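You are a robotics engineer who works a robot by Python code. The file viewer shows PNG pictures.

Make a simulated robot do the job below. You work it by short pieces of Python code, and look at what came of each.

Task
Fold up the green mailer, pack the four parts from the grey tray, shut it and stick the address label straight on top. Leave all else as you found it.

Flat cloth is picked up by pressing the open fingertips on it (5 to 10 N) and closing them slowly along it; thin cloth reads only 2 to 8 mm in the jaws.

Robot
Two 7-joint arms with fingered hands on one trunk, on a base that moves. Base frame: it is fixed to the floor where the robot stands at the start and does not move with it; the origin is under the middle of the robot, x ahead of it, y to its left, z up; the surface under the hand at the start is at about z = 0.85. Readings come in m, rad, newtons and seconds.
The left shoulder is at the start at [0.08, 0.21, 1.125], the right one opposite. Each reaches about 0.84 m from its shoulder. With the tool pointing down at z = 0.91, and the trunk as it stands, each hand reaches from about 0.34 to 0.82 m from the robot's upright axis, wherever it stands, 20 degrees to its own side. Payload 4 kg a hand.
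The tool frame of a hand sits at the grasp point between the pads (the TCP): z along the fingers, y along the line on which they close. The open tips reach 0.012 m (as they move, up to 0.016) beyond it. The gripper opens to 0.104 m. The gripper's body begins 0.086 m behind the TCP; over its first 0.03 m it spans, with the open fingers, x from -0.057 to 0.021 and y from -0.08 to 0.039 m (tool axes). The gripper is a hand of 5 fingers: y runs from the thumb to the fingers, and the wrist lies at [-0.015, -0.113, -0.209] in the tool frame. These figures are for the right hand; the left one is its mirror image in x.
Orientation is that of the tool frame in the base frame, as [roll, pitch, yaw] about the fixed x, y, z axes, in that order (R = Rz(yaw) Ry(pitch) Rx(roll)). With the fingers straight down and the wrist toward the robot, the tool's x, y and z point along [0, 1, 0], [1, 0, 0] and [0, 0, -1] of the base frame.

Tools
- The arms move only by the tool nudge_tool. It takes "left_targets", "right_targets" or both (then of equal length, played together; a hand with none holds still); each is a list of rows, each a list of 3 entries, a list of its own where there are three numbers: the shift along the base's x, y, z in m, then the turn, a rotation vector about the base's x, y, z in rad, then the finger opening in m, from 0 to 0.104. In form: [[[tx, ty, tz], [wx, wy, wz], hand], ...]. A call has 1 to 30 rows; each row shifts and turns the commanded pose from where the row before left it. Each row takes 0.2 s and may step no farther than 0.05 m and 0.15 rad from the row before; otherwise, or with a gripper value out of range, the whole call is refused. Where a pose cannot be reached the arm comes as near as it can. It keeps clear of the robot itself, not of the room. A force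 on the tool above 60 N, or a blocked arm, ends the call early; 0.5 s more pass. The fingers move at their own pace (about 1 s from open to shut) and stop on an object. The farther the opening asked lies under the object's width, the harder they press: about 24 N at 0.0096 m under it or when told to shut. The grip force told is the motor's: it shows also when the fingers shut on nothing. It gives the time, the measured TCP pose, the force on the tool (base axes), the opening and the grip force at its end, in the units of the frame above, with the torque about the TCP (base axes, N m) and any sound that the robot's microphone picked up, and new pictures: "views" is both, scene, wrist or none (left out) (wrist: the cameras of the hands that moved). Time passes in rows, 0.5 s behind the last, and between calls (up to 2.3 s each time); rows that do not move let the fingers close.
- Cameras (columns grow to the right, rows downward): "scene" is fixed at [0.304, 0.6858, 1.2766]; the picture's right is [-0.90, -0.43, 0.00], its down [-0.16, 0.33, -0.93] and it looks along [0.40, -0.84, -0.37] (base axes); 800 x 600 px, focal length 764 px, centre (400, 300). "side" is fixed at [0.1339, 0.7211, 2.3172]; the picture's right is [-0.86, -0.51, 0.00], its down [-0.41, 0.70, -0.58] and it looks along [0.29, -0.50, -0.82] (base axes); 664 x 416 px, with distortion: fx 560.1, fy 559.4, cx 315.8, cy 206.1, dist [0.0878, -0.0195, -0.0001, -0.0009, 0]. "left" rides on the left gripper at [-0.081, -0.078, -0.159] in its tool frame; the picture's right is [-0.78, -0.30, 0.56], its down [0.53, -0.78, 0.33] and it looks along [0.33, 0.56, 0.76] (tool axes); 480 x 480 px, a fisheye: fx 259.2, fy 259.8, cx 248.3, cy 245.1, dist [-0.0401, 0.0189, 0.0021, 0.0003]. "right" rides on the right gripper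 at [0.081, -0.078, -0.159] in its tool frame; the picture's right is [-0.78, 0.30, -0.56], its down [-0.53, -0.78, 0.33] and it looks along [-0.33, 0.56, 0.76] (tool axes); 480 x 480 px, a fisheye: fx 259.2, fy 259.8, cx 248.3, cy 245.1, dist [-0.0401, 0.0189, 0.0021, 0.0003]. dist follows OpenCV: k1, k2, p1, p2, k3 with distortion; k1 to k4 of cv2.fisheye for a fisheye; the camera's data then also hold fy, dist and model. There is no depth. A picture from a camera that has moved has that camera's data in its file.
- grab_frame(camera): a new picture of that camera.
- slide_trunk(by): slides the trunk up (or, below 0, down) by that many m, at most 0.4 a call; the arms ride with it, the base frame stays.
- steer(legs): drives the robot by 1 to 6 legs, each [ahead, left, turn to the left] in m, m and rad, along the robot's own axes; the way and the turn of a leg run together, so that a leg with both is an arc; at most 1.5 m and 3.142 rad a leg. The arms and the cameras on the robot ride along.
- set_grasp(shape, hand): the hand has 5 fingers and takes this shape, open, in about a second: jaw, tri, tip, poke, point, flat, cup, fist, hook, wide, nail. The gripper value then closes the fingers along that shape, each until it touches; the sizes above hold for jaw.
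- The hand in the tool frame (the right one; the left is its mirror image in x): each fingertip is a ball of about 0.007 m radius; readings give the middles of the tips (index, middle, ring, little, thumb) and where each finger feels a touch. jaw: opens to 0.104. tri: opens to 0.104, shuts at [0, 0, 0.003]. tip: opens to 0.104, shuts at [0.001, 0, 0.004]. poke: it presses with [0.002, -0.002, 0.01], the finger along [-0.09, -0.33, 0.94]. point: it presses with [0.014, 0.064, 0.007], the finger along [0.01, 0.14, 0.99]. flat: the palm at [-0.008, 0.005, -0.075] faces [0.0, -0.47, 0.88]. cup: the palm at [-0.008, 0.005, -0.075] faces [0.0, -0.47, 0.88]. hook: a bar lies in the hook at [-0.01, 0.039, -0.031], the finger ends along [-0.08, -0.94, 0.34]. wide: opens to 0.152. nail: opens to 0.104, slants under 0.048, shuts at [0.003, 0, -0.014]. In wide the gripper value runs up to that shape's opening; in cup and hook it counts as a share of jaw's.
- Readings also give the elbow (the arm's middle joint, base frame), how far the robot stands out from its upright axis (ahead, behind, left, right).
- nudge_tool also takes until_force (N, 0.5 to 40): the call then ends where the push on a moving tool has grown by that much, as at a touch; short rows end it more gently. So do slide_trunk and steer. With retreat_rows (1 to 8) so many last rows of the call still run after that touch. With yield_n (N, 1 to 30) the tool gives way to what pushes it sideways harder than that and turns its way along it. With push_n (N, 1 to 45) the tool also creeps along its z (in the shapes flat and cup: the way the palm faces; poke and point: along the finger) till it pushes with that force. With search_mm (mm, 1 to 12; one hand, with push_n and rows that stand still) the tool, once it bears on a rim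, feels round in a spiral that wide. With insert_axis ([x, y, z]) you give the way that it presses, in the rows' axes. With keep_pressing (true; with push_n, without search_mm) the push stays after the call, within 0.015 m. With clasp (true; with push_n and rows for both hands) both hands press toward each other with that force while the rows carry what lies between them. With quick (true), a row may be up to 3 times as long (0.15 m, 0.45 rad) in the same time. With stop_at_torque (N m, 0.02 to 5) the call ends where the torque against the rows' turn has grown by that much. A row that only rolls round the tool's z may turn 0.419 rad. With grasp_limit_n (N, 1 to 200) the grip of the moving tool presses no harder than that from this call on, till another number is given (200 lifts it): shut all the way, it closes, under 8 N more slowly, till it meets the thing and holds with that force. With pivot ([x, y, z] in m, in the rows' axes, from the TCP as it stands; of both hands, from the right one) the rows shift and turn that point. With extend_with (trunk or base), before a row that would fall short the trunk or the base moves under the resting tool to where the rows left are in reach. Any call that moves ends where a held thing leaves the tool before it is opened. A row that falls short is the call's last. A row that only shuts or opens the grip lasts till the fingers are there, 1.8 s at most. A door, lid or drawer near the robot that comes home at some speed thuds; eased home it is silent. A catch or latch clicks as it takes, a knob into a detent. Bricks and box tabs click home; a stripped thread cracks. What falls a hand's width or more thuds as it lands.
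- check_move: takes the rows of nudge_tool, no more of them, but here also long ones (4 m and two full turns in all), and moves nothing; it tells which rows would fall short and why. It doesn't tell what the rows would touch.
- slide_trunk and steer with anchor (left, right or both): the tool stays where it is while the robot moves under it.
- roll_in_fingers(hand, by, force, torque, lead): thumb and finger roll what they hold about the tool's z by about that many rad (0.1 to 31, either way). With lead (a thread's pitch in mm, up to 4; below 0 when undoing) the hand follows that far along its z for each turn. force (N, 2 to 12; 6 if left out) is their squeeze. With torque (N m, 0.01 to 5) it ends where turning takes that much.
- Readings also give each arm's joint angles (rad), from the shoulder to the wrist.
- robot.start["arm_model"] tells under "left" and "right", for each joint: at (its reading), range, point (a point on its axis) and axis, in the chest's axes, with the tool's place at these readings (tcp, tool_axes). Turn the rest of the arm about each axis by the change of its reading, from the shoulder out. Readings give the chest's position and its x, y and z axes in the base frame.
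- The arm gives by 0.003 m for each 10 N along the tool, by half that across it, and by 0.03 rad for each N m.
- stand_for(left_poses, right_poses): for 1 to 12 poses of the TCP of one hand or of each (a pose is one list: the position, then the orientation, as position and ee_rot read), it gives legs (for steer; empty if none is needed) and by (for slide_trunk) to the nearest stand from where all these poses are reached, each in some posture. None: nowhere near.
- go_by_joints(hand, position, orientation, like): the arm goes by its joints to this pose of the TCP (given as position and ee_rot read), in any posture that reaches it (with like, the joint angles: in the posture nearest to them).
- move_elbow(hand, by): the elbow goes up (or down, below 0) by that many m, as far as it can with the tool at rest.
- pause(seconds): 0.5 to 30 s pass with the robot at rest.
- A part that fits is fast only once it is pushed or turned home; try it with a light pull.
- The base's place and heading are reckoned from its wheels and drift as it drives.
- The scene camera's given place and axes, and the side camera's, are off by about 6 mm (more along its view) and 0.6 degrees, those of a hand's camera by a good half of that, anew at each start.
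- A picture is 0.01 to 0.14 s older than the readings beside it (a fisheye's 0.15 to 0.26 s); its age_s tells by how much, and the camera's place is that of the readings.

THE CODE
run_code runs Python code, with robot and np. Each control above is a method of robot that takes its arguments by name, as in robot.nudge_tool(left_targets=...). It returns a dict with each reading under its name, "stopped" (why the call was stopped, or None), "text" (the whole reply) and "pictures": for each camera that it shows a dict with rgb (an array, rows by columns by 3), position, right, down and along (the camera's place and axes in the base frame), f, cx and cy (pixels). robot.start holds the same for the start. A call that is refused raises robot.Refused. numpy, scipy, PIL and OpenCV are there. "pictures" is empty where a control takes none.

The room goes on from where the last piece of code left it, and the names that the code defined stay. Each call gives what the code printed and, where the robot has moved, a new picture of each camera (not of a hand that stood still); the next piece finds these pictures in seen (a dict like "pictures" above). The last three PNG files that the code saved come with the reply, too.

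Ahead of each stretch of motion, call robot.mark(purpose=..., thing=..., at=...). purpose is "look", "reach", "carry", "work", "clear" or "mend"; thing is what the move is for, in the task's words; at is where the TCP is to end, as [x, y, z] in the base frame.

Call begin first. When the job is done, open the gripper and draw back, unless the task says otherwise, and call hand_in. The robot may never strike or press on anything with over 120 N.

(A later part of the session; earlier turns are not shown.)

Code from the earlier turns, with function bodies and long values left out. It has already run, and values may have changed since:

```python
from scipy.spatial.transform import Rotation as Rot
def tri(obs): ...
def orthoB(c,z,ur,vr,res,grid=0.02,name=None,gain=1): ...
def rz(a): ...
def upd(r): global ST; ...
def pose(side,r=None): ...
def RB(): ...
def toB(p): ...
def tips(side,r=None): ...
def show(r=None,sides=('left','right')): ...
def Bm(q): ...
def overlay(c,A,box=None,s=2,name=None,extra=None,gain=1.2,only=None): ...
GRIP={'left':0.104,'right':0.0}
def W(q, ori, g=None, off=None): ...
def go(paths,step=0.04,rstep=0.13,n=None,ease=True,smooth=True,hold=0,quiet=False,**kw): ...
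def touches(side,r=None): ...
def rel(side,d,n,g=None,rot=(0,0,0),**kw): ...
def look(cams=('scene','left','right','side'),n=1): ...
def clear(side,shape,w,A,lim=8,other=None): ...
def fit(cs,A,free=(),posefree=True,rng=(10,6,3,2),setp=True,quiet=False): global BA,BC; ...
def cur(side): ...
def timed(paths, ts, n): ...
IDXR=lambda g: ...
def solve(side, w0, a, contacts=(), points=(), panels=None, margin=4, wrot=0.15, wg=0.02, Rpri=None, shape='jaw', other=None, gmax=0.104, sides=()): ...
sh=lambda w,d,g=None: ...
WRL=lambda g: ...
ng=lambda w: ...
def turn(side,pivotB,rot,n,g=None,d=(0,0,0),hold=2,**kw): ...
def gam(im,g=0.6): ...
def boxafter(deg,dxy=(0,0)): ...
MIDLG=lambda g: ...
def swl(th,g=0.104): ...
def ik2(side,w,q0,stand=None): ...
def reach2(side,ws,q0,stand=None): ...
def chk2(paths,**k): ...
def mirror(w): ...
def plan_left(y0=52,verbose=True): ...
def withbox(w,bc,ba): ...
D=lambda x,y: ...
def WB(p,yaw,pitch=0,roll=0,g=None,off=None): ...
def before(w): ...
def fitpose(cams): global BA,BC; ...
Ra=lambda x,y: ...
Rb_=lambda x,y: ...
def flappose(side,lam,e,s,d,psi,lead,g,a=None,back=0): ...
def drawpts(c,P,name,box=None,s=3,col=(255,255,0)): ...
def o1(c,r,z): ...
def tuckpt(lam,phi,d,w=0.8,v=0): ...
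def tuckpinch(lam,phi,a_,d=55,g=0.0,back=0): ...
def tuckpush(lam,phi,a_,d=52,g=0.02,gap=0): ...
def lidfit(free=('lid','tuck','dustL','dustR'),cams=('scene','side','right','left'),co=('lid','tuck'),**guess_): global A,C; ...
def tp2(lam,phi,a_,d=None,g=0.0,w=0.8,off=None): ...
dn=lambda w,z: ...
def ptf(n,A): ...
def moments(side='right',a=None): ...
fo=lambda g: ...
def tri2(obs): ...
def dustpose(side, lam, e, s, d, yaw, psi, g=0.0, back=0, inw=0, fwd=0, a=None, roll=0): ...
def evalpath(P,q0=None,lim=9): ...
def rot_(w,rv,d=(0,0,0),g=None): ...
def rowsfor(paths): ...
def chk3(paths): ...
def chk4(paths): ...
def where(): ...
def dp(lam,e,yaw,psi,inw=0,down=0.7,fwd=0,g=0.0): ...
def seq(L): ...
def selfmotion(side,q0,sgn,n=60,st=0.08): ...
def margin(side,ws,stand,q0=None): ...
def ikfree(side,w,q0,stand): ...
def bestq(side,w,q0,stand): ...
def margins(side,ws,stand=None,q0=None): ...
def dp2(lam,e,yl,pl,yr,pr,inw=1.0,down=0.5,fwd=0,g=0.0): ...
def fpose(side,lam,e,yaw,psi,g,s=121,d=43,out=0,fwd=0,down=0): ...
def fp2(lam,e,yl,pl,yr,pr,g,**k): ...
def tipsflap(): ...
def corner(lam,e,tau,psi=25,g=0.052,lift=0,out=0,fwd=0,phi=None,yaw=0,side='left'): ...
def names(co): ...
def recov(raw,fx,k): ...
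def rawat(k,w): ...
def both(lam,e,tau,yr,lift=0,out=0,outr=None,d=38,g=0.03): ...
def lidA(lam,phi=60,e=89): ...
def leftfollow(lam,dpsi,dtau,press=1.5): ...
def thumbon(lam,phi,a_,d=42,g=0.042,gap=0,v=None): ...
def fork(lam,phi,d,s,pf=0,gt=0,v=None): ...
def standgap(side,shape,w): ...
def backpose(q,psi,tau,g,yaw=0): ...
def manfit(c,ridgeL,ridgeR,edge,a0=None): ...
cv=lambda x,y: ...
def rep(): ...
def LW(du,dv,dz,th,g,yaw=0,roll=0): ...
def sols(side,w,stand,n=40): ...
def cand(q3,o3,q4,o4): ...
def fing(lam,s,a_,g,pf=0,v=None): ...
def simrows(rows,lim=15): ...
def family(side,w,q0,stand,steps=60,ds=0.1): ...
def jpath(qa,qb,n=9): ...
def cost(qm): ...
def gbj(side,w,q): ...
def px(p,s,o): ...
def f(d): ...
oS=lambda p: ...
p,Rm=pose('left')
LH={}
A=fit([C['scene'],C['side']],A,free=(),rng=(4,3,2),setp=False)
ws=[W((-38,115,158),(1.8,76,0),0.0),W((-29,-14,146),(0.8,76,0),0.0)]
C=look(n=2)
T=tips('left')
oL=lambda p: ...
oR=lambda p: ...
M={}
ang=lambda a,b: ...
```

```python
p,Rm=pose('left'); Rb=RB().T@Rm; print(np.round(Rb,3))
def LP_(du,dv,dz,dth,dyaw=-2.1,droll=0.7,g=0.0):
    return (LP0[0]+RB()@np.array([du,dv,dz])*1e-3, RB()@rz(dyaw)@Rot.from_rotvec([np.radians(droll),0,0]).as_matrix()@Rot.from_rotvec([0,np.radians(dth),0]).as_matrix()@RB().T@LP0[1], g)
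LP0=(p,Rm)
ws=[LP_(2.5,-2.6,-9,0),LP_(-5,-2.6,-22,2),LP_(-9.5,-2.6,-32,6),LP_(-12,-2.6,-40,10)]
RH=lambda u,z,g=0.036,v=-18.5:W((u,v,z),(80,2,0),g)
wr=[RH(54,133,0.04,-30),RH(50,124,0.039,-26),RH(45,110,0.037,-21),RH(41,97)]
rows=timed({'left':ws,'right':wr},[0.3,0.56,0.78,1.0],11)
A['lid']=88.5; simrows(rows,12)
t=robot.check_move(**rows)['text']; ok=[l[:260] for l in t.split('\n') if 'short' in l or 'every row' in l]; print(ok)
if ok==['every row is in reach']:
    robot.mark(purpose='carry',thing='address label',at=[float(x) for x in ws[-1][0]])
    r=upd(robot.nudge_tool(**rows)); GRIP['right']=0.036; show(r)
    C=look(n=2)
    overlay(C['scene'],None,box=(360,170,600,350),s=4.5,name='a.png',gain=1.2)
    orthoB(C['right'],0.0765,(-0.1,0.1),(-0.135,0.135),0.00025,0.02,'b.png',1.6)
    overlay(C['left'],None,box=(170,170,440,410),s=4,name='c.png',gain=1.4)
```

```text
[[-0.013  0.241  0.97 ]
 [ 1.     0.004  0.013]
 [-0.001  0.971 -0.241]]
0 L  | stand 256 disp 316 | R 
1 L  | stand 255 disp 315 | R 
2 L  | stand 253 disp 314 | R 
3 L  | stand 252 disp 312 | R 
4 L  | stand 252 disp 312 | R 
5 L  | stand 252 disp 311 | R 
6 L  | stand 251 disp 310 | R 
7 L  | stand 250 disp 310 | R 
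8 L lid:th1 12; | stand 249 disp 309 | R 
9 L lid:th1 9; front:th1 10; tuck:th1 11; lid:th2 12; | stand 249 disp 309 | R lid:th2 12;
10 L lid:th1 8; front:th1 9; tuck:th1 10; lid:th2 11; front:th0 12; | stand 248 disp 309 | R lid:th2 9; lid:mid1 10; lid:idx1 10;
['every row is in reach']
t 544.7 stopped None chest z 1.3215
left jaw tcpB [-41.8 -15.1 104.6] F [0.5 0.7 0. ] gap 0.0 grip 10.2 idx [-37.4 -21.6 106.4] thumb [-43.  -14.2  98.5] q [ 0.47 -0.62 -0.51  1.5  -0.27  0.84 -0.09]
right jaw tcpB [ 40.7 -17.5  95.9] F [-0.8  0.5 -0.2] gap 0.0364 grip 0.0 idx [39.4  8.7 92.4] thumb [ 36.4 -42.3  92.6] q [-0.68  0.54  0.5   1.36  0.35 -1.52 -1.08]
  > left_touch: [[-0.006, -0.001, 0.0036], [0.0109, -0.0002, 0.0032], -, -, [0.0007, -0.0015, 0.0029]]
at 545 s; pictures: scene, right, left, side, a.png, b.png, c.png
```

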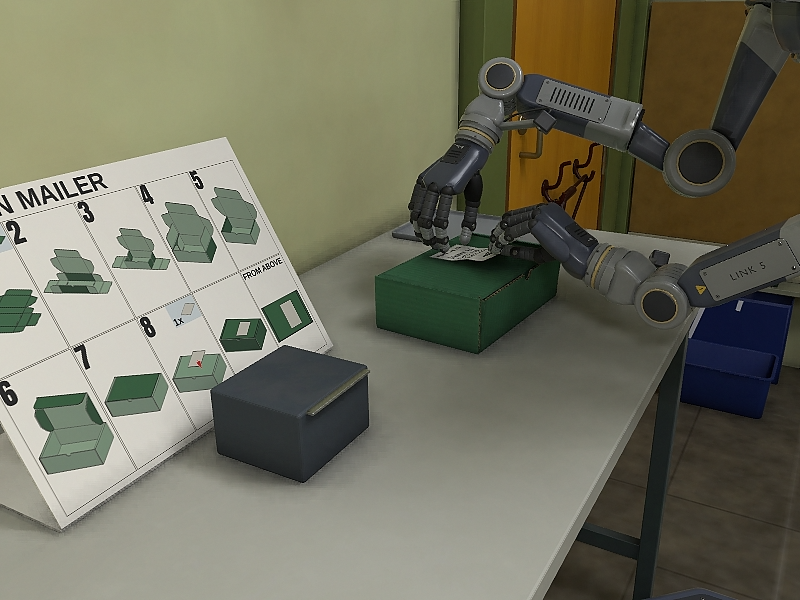

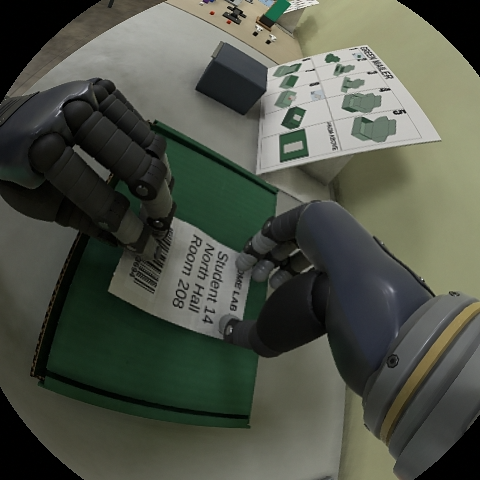

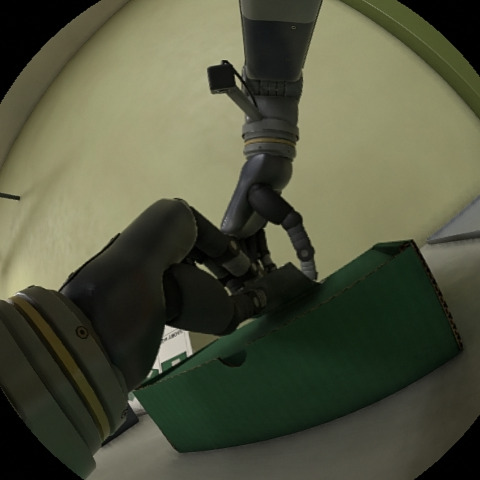

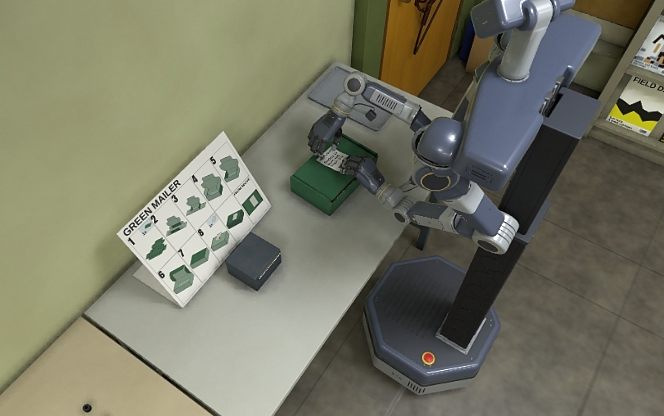

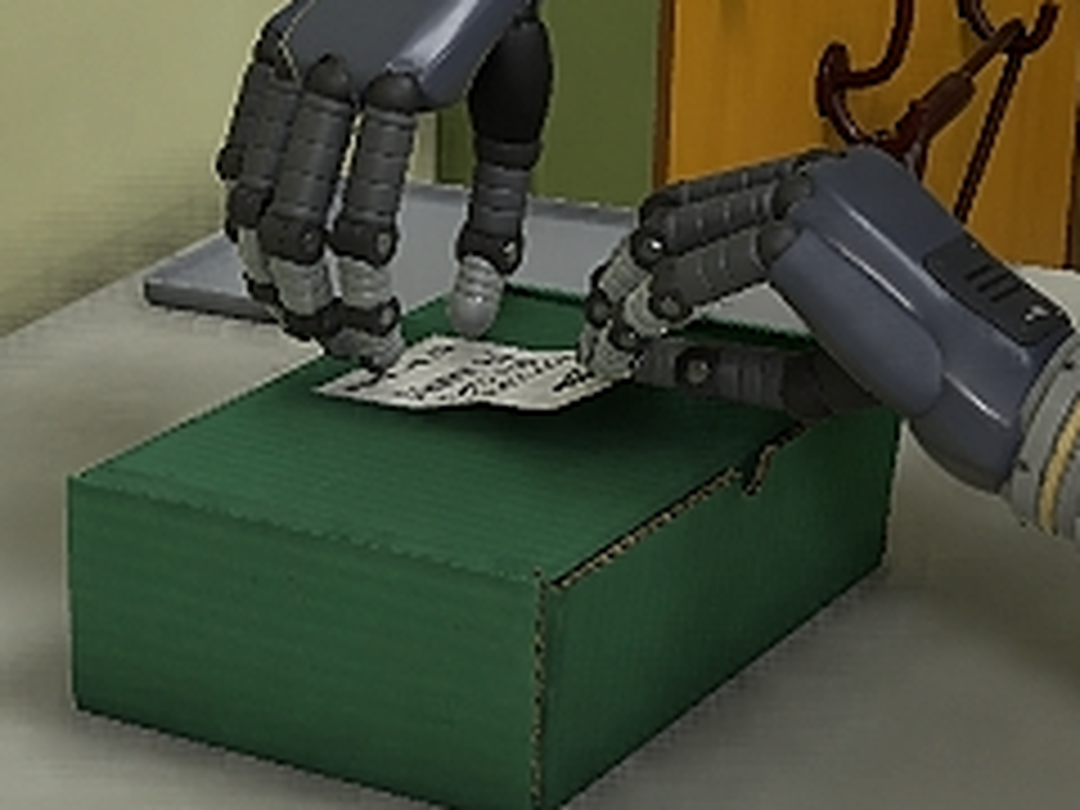

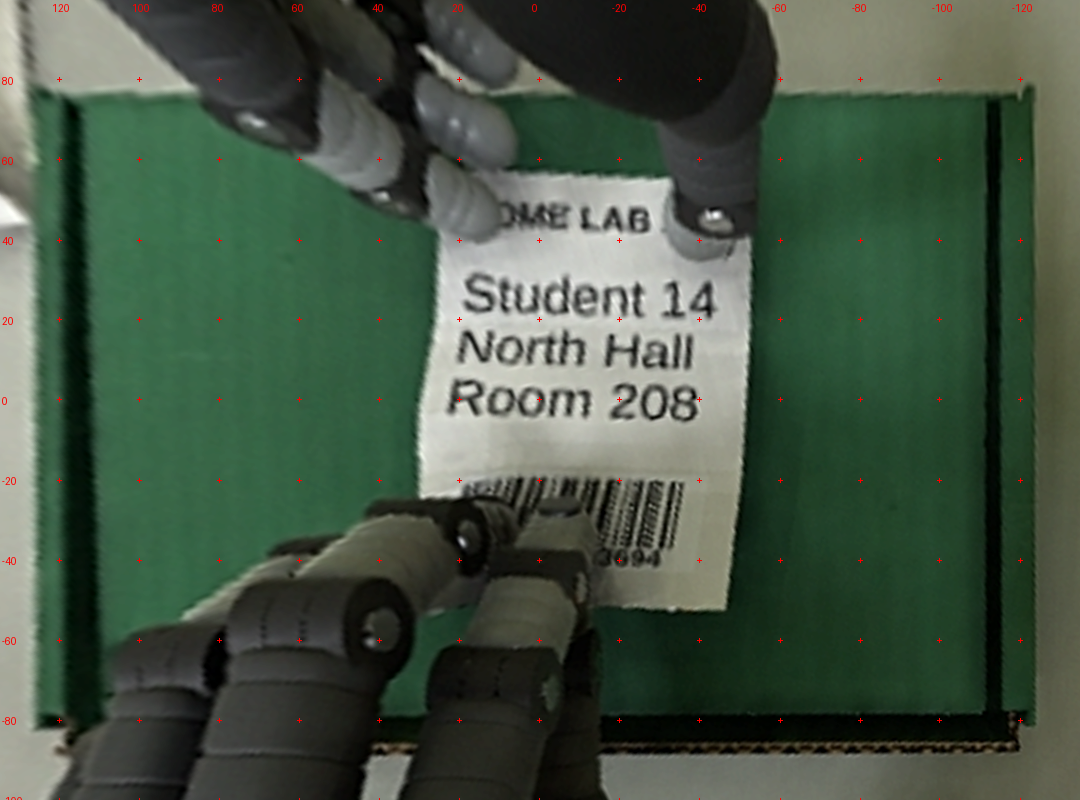

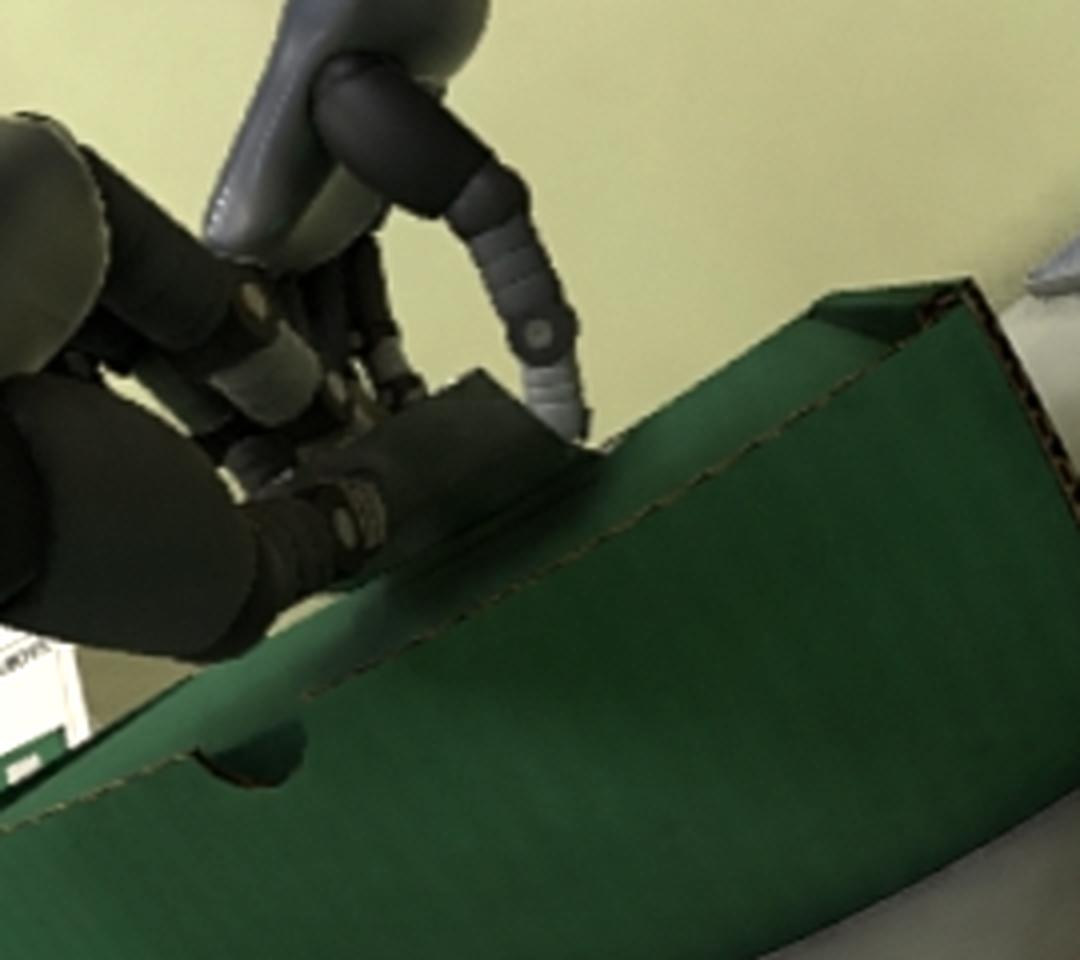

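```python
C=look(n=5)
orthoB(C['right'],0.0765,(-0.07,0.09),(-0.08,0.05),0.00015,0.01,'a.png',1.5)
overlay(C['scene'],None,box=(420,230,520,280),s=11,name='b.png',gain=1.3)
overlay(C['left'],None,box=(240,250,340,330),s=10,name='c.png',gain=2.5)
print(toB(np.array(C['right']['position']))*1e3)
```

```text
[-54.2042 -84.7647 253.9204]
at 545 s; pictures: a.png, b.png, c.png
```

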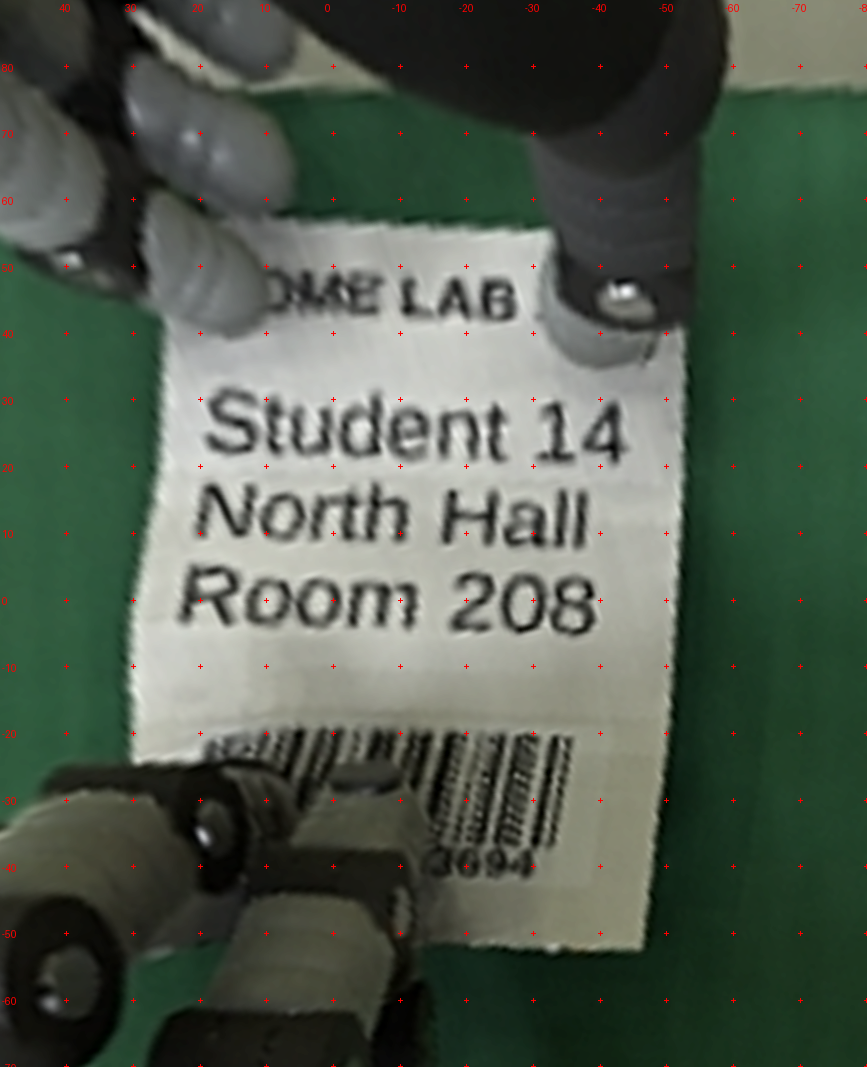

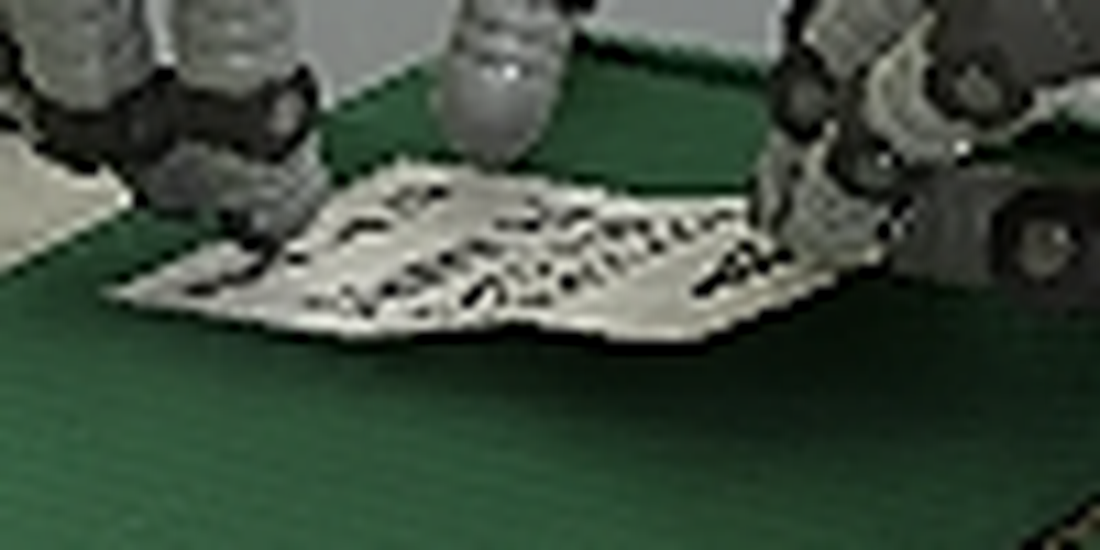

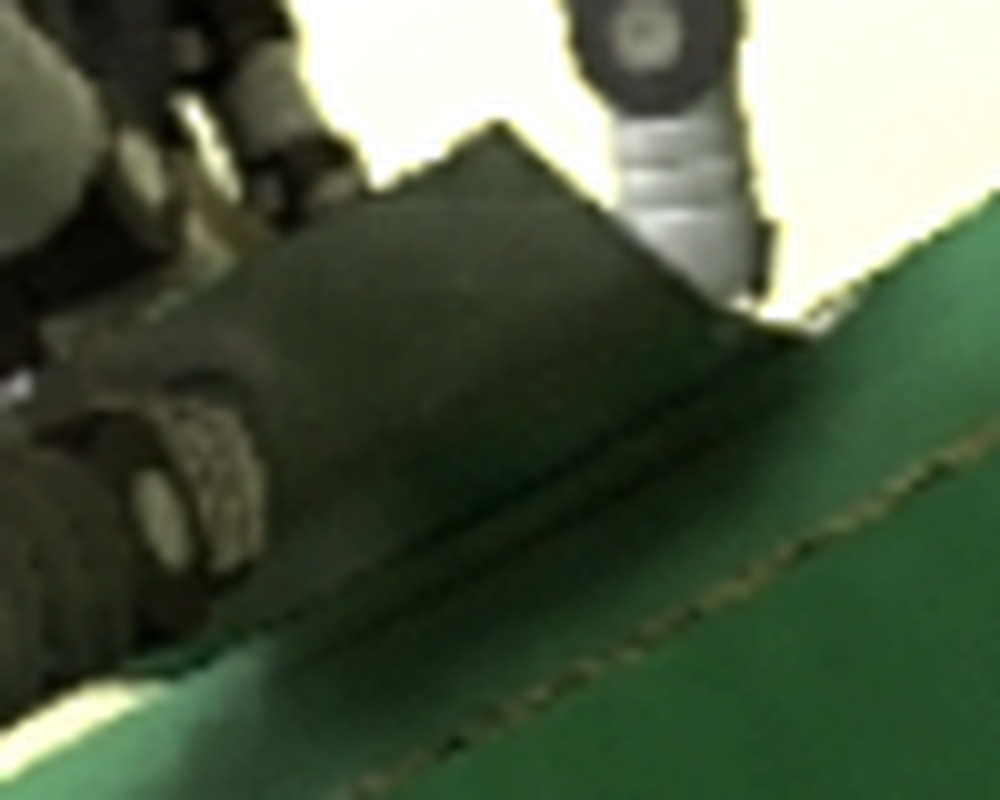

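```python
r=rel('left',(-1.5,-0.5,0),3,rot=(0,0,1.6))
C=look(n=4)
orthoB(C['right'],0.0765,(-0.07,0.09),(-0.08,0.05),0.00015,0.01,'a.png',1.5)
overlay(C['scene'],None,box=(420,230,520,280),s=11,name='b.png',gain=1.3)
```

```text
t 545.8 stopped None chest z 1.3224
left jaw tcpB [-43.5 -13.9 104. ] F [0.1 0.1 0.5] gap 0.0 grip 9.6 idx [-38.9 -20.3 105.8] thumb [-44.7 -13.   97.9] q [ 0.48 -0.64 -0.54  1.5  -0.23  0.84 -0.14]
  > left_touch: [[-0.0066, -0.0014, 0.0024], [0.0112, -0.0001, 0.0028], -, -, [-0.0001, -0.0011, 0.0028]]
touch [[-0.0066, -0.0014, 0.0024], [0.0112, -0.0001, 0.0028], None, None, [-0.0001, -0.0011, 0.0028]]
touch in box mm [array([-41.8, -20.5, 101.7]), array([-41.1,  -2.7, 102.9]), array([-41.4, -14. , 101.9])]
at 546 s; pictures: scene, side, a.png, b.png
```

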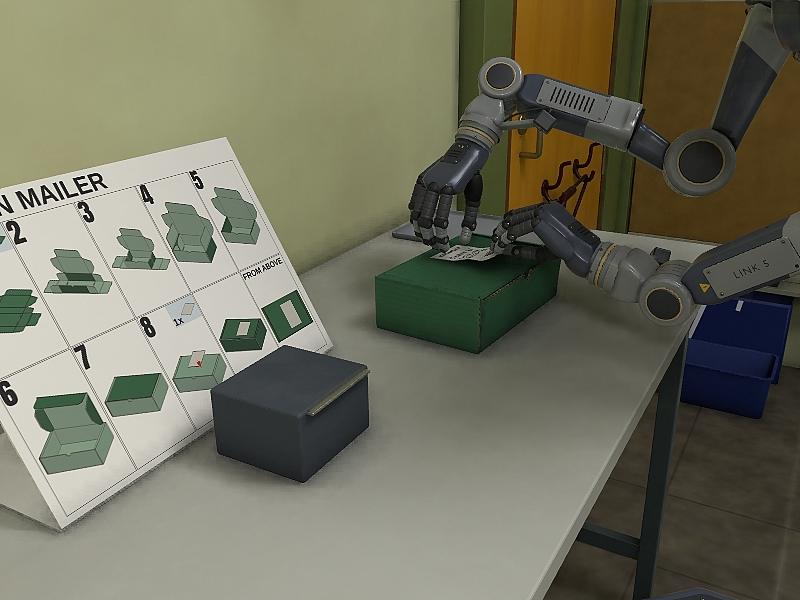

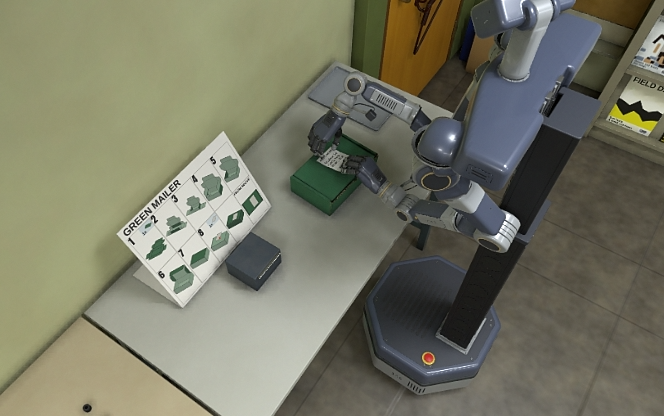

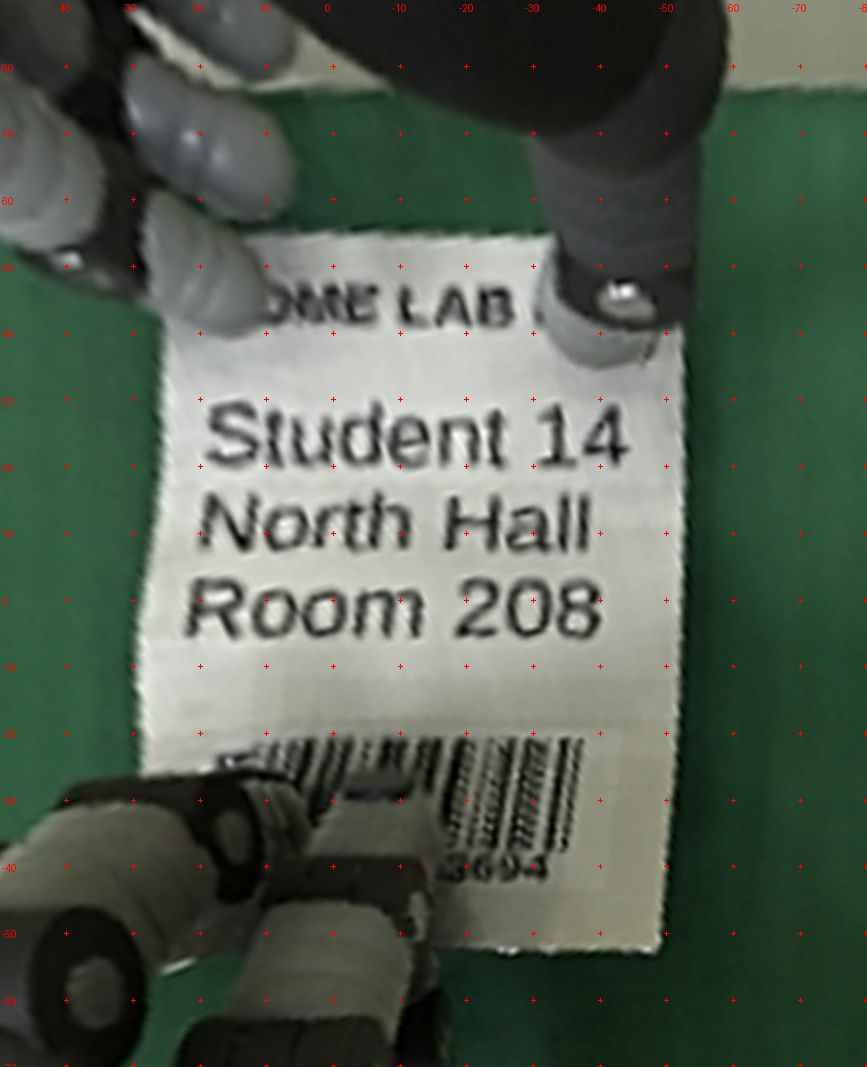

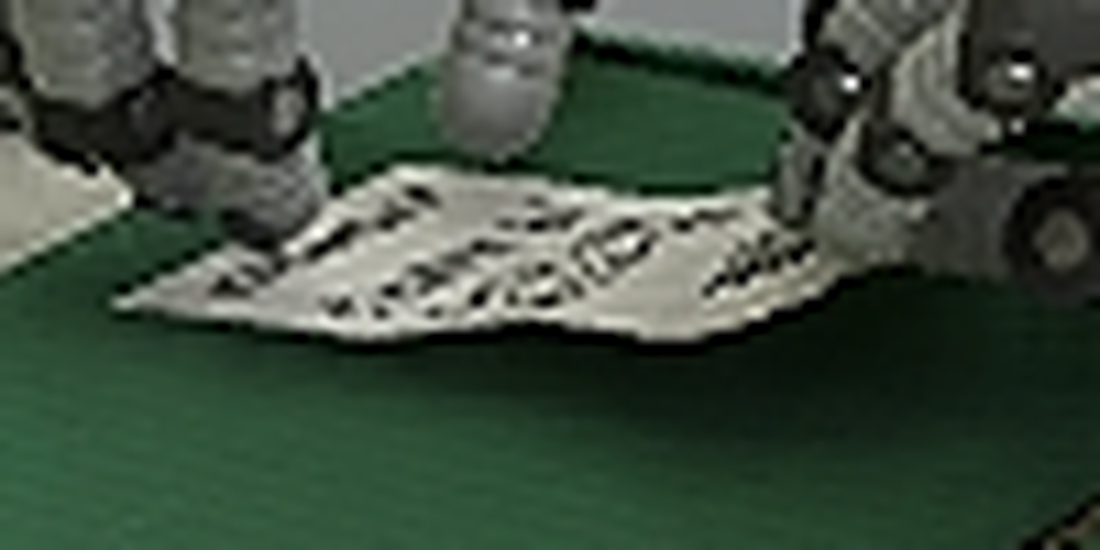

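```python
robot.mark(purpose='work',thing='address label',at=[float(x) for x in Bm((38,-14,86))])
d1=RB()@np.array([-0.0015,0.0018,-0.003]); d2=np.array([0,0,-0.002])
rows=[[[float(x) for x in d1],[0,0,0],0.036]]*2+[[[float(x) for x in d2],[0,0,0],0.036]]*5
r=upd(robot.nudge_tool(right_targets=rows,until_force=7)); show(r); touches('right')
C=look(n=3)
orthoB(C['right'],0.0765,(-0.07,0.09),(-0.08,0.05),0.00015,0.01,'a.png',1.5)
overlay(C['scene'],None,box=(420,230,520,280),s=11,name='b.png',gain=1.3)
```

```text
t 547.3 stopped stopped in row 5 (right hand): the force on the tool changed by as much as was asked; the commanded pose now lies on the row's line, as far along as the tool got chest z 1.3219
left jaw tcpB [-41.7 -15.1 105. ] F [ 0.5 -0.   0.1] gap 0.0 grip 9.9 idx [-37.1 -21.5 106.8] thumb [-42.9 -14.2  98.9] q [ 0.49 -0.64 -0.54  1.5  -0.23  0.84 -0.14]
right jaw tcpB [ 39.7 -13.8  90.5] F [-0.   0.1  2.4] gap 0.0358 grip 0.0 idx [38.4 12.5 87. ] thumb [ 35.4 -38.5  87.2] q [-0.71  0.54  0.53  1.35  0.34 -1.5  -1.09]
  > left_touch: [[-0.0054, -0.0006, 0.0027], [0.0111, 0.0001, 0.0028], -, -, [0.0, -0.0012, 0.0029]]
  > right_touch: [-, -, -, -, [0.0042, -0.0298, 0.0122]]
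touch [None, None, None, None, [0.0042, -0.0298, 0.0122]]
touch in box mm [array([ 30.5, -42. ,  77.4])]
at 547 s; pictures: scene, right, side, a.png, b.png
```

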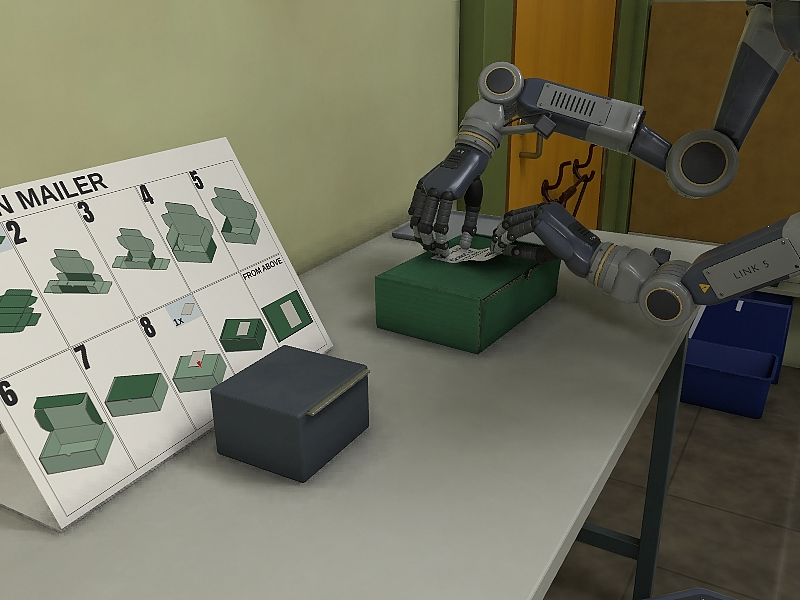

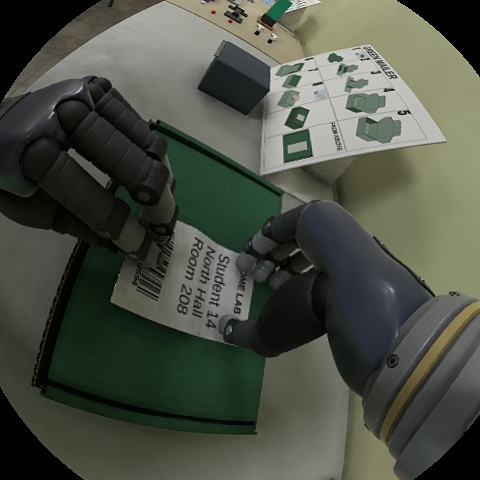

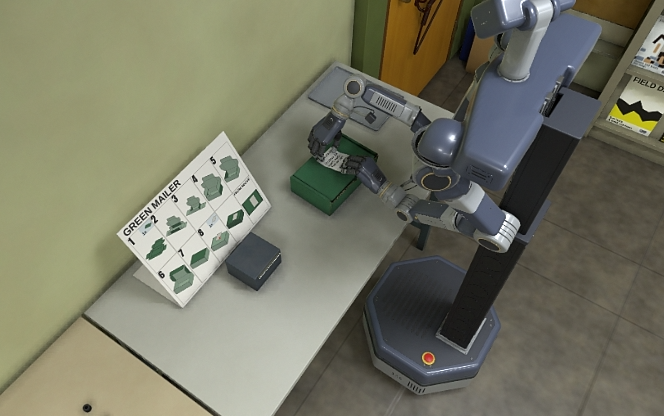

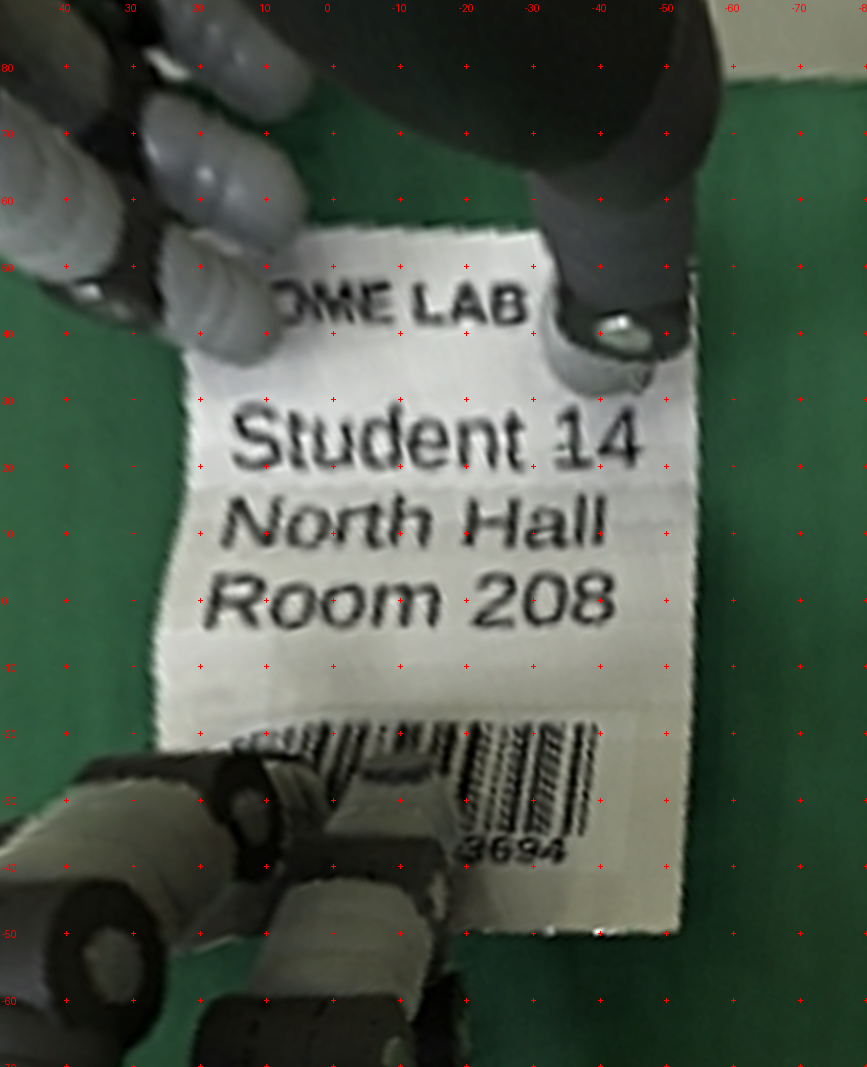

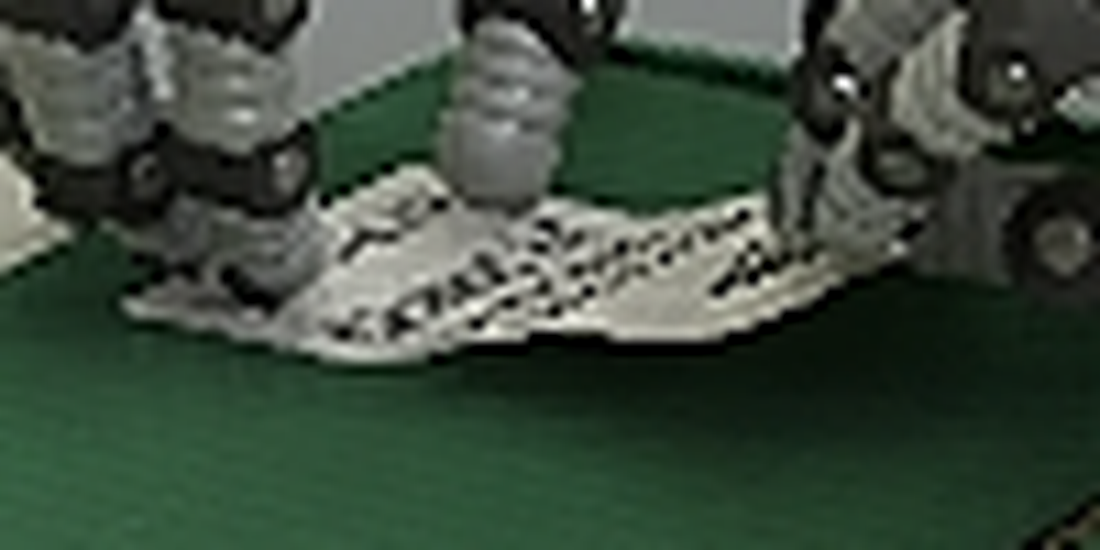

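```python
A['lid']=88.5
p,Rm=pose('left'); LP0=(p,Rm)
lw=[LP_(1,0,5,1,0,0,0.014),LP_(-24,0,9,4,0,0,0.024),W((-80,14,124),(-4,52,0),0.024),W((-58,62,118),(-12,30,0),0.02),W((-36,86,96),(-15,14,0),0.016)]
print(chk4({'left':lw}),margins('left',lw))
rows=timed({'left':lw},[0.16,0.32,0.52,0.76,1.0],15); simrows(rows,12)
for u in (38,0,-48): print(u,clear('left','jaw',lw[-1],A,5,('right','jaw',RH(u,88,0.036,-14))))
print(chk4({'right':[RH(u,88,0.036,-14) for u in (20,-10,-48)]}))
```

```text
['every row is in reach'] ([0.76, 0.7, 0.5, 0.37, -0.1], [-1.9, -1.2, 0.8, 2.1, 3.0, 0.7, -1.6])
0 L lid:th1 9; front:th1 10; tuck:th1 10; lid:th2 11; | stand 250 disp 310 | R lid:th2 3; lid:mid1 3; lid:idx1 4; lid:ring1 7; back:ring1 8
1 L lid:th1 9; tuck:th1 11; front:th1 11; lid:th2 12; | stand 250 disp 311 | R lid:th2 3; lid:mid1 3; lid:idx1 4; lid:ring1 7; back:ring1 8
2 L lid:th1 10; lid:th2 12; tuck:th1 12; front:th1 12; | stand 252 disp 312 | R lid:th2 3; lid:mid1 3; lid:idx1 4; lid:ring1 7; back:ring1 8
3 L front:th1 10; tuck:th1 11; lid:th1 11; lid:th2 12; | stand 259 disp 313 | R lid:th2 3; lid:mid1 3; lid:idx1 4; lid:ring1 7; back:ring1 8
4 L front:th2 12; lid:th2 12; | stand 268 disp 313 | R lid:th2 3; lid:mid1 3; lid:idx1 4; lid:ring1 7; back:ring1 8
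5 L  | stand 268 disp 308 | R lid:th2 3; lid:mid1 3; lid:idx1 4; lid:ring1 7; back:ring1 8
6 L  | stand 263 disp 296 | R lid:th2 3; lid:mid1 3; lid:idx1 4; lid:ring1 7; back:ring1 8
7 L  | stand 256 disp 284 | R lid:th2 3; lid:mid1 3; lid:idx1 4; lid:ring1 7; back:ring1 8
8 L  | stand 240 disp 269 | R lid:th2 3; lid:mid1 3; lid:idx1 4; lid:ring1 7; back:ring1 8
9 L  | stand 221 disp 253 | R lid:th2 3; lid:mid1 3; lid:idx1 4; lid:ring1 7; back:ring1 8
10 L  | stand 204 disp 242 | R lid:th2 3; lid:mid1 3; lid:idx1 4; lid:ring1 7; back:ring1 8
11 L  | stand 190 disp 233 | R lid:th2 3; lid:mid1 3; lid:idx1 4; lid:ring1 7; back:ring1 8
12 L  | stand 176 disp 225 | R lid:th2 3; lid:mid1 3; lid:idx1 4; lid:ring1 7; back:ring1 8
13 L lid:th2 9; | stand 165 disp 221 | R lid:th2 3; lid:mid1 3; lid:idx1 4; lid:ring1 7; back:ring1 8
14 L lid:th2 6; | stand 160 disp 219 | R lid:th2 3; lid:mid1 3; lid:idx1 4; lid:ring1 7; back:ring1 8
38 
0 other:idx0/idx0 29;
-48 other:idx0/ring0 31;
['every row is in reach']
at 547 s; pictures: scene, side
```

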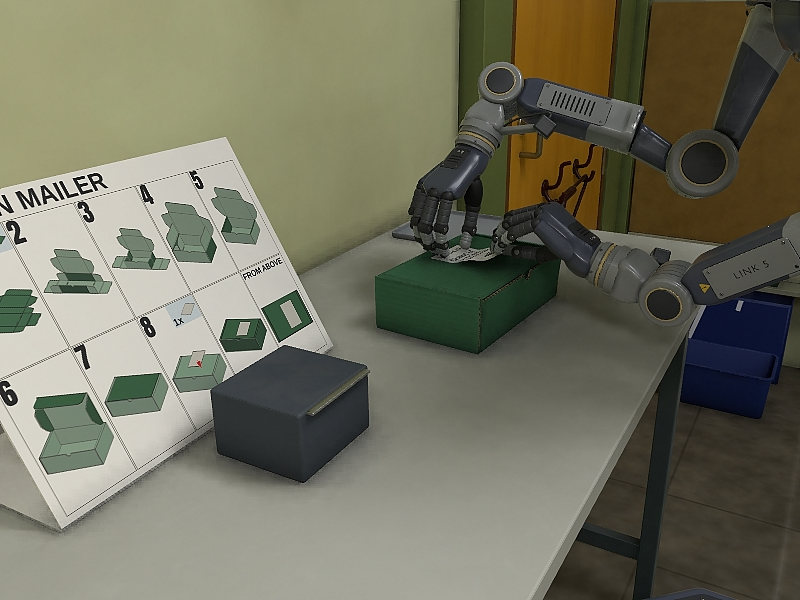

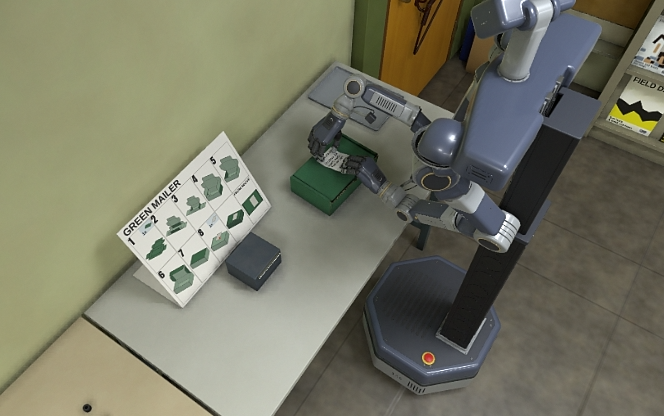

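```python
lw=[LP_(0,0,5,1,0,0,0.014),LP_(-26,0,8,3,0,0,0.022),W((-100,-14,108),(0,61,0),0.02),W((-108,-14,80),(0,59,0),0.012),W((-98,-14,52),(0,57,0),0.006)]
ok=chk4({'left':lw}); print(ok,margins('left',lw))
rows=timed({'left':lw},[0.2,0.4,0.6,0.8,1.0],14); simrows(rows,12)
for u in (38,0,-48): print(u,clear('left','jaw',lw[-1],A,8,('right','jaw',RH(u,88,0.036,-14))))
```

```text
['every row is in reach'] ([0.76, 0.7, 0.65, 0.66, 0.7], [-1.1, -0.4, -0.1, 1.5, 1.2, 1.3, -1.0])
0 L lid:th1 9; front:th1 10; tuck:th1 10; lid:th2 11; | stand 250 disp 310 | R lid:th2 3; lid:mid1 3; lid:idx1 4; lid:ring1 7; back:ring1 8
1 L lid:th1 9; tuck:th1 11; front:th1 11; lid:th2 12; | stand 251 disp 311 | R lid:th2 3; lid:mid1 3; lid:idx1 4; lid:ring1 7; back:ring1 8
2 L lid:th1 10; front:th1 11; tuck:th1 12; lid:th2 12; | stand 252 disp 312 | R lid:th2 3; lid:mid1 3; lid:idx1 4; lid:ring1 7; back:ring1 8
3 L lid:th1 11; tuck:th1 11; front:th1 11; lid:th2 12; | stand 255 disp 312 | R lid:th2 3; lid:mid1 3; lid:idx1 4; lid:ring1 7; back:ring1 8
4 L front:th1 10; | stand 263 disp 312 | R lid:th2 3; lid:mid1 3; lid:idx1 4; lid:ring1 7; back:ring1 8
5 L front:th2 11; tuck:th2 11; lid:th2 12; | stand 271 disp 312 | R lid:th2 3; lid:mid1 3; lid:idx1 4; lid:ring1 7; back:ring1 8
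6 L front:th2 11; | stand 279 disp 312 | R lid:th2 3; lid:mid1 3; lid:idx1 4; lid:ring1 7; back:ring1 8
7 L  | stand 285 disp 312 | R lid:th2 3; lid:mid1 3; lid:idx1 4; lid:ring1 7; back:ring1 8
8 L  | stand 285 disp 311 | R lid:th2 3; lid:mid1 3; lid:idx1 4; lid:ring1 7; back:ring1 8
9 L  | stand 282 disp 310 | R lid:th2 3; lid:mid1 3; lid:idx1 4; lid:ring1 7; back:ring1 8
10 L front:idx1 9; front:mid1 11; | stand 278 disp 309 | R lid:th2 3; lid:mid1 3; lid:idx1 4; lid:ring1 7; back:ring1 8
11 L front:idx1 4; front:mid1 5; front:ring1 7; lid:mid1 8; lid:idx1 9; tuc | stand 272 disp 308 | R lid:th2 3; lid:mid1 3; lid:idx1 4; lid:ring1 7; back:ring1 8
12 L front:mid1 1; front:idx1 1; front:ring1 3; tuck:mid1 5; tuck:idx1 5; t | stand 267 disp 307 | R lid:th2 3; lid:mid1 3; lid:idx1 4; lid:ring1 7; back:ring1 8
13 L front:mid1 -2; front:idx1 -2; front:ring1 1; tuck:mid1 2; tuck:idx1 2; | stand 264 disp 306 | R lid:th2 3; lid:mid1 3; lid:idx1 4; lid:ring1 7; back:ring1 8
38 front:mid1 -2; front:idx1 -2; front:ring1 1; tuck:mid1 2; tuck:idx1 2; tuck:ring1 5; lid:mid1 7; lid:idx1 7;
0 front:mid1 -2; front:idx1 -2; front:ring1 1; tuck:mid1 2; tuck:idx1 2; tuck:ring1 5; lid:mid1 7; lid:idx1 7;
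-48 front:mid1 -2; front:idx1 -2; front:ring1 1; tuck:mid1 2; tuck:idx1 2; tuck:ring1 5; lid:mid1 7; lid:idx1 7; other:idx1/th2 33;
at 547 s; pictures: scene, side
```

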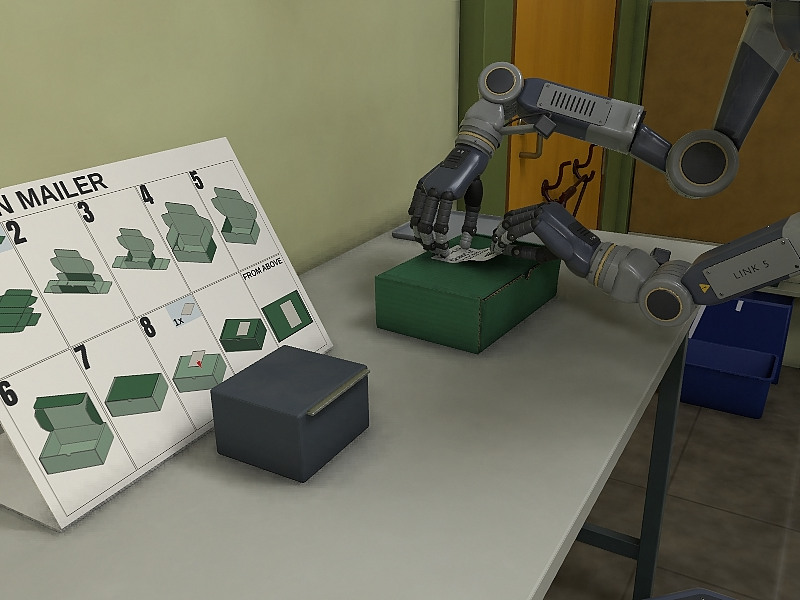

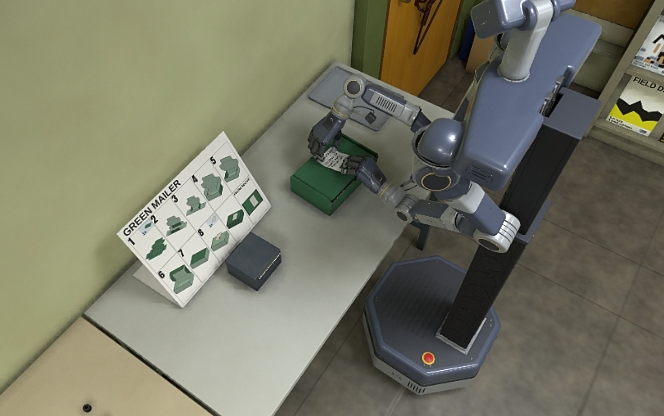

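```python
lw[3]=W((-111,-14,80),(0,59,0),0.012); lw[4]=W((-102,-14,52),(0,57,0),0.006)
r=upd(robot.nudge_tool(right_targets=[[[0,0,-0.001],[0,0,0],0.036]]+[[[0,0,0],[0,0,0],0.036]]*3,push_n=8,keep_pressing=True,insert_axis=[0,0,-1])); show(r,['right']); touches('right')
robot.mark(purpose='clear',thing='address label',at=[float(x) for x in lw[2][0]])
rows=timed({'left':lw[:3]},[0.36,0.7,1.0],9)
r=upd(robot.nudge_tool(**rows)); GRIP['left']=0.02; show(r)
C=look(n=3)
orthoB(C['right'],0.0765,(-0.09,0.09),(-0.08,0.05),0.00017,0.01,'a.png',1.5)
overlay(C['scene'],None,box=(420,225,540,285),s=9,name='b.png',gain=1.3)
```

```text
t 548.2 stopped None chest z 1.3209
right jaw tcpB [ 39.8 -13.8  90.2] F [-1.1 -0.8  6.9] gap 0.0361 grip 0.1 idx [38.5 12.4 86.6] thumb [ 35.6 -38.6  87. ] q [-0.71  0.54  0.53  1.35  0.33 -1.5  -1.09]
  > left_mean force: [0.35, -0.44, -0.02]
  > left_touch: [[-0.0056, -0.0004, 0.0027], [0.0114, 0.0005, 0.0025], -, -, [-0.0002, -0.0012, 0.0027]]
  > right_mean force: [-0.42, -1.25, 7.82]
  > right_touch: [-, -, -, -, [0.004, -0.0297, 0.012]]
touch [None, None, None, None, [0.004, -0.0297, 0.012]]
touch in box mm [array([ 30.8, -42.1,  77.4])]
t 551.2 stopped None chest z 1.3214
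left jaw tcpB [-100.3  -15.1  107.9] F [-0.   0.9 -0.5] gap 0.0212 grip 0.1 idx [-89.1 -21.4 121.1] thumb [-106.2  -14.8   91.1] q [ 0.36 -0.83 -0.43  1.64 -0.24  0.81 -0.12]
right jaw tcpB [ 37.7 -13.   89.7] F [-1.9  2.   7.9] gap 0.0373 grip 0.1 idx [36.4 13.2 86.2] thumb [ 33.8 -37.8  86.1] q [-0.71  0.54  0.53  1.35  0.34 -1.5  -1.09]
  > right_touch: [-, -, -, -, [0.0043, -0.0285, 0.0119]]
at 551 s; pictures: scene, left, side, a.png, b.png
```

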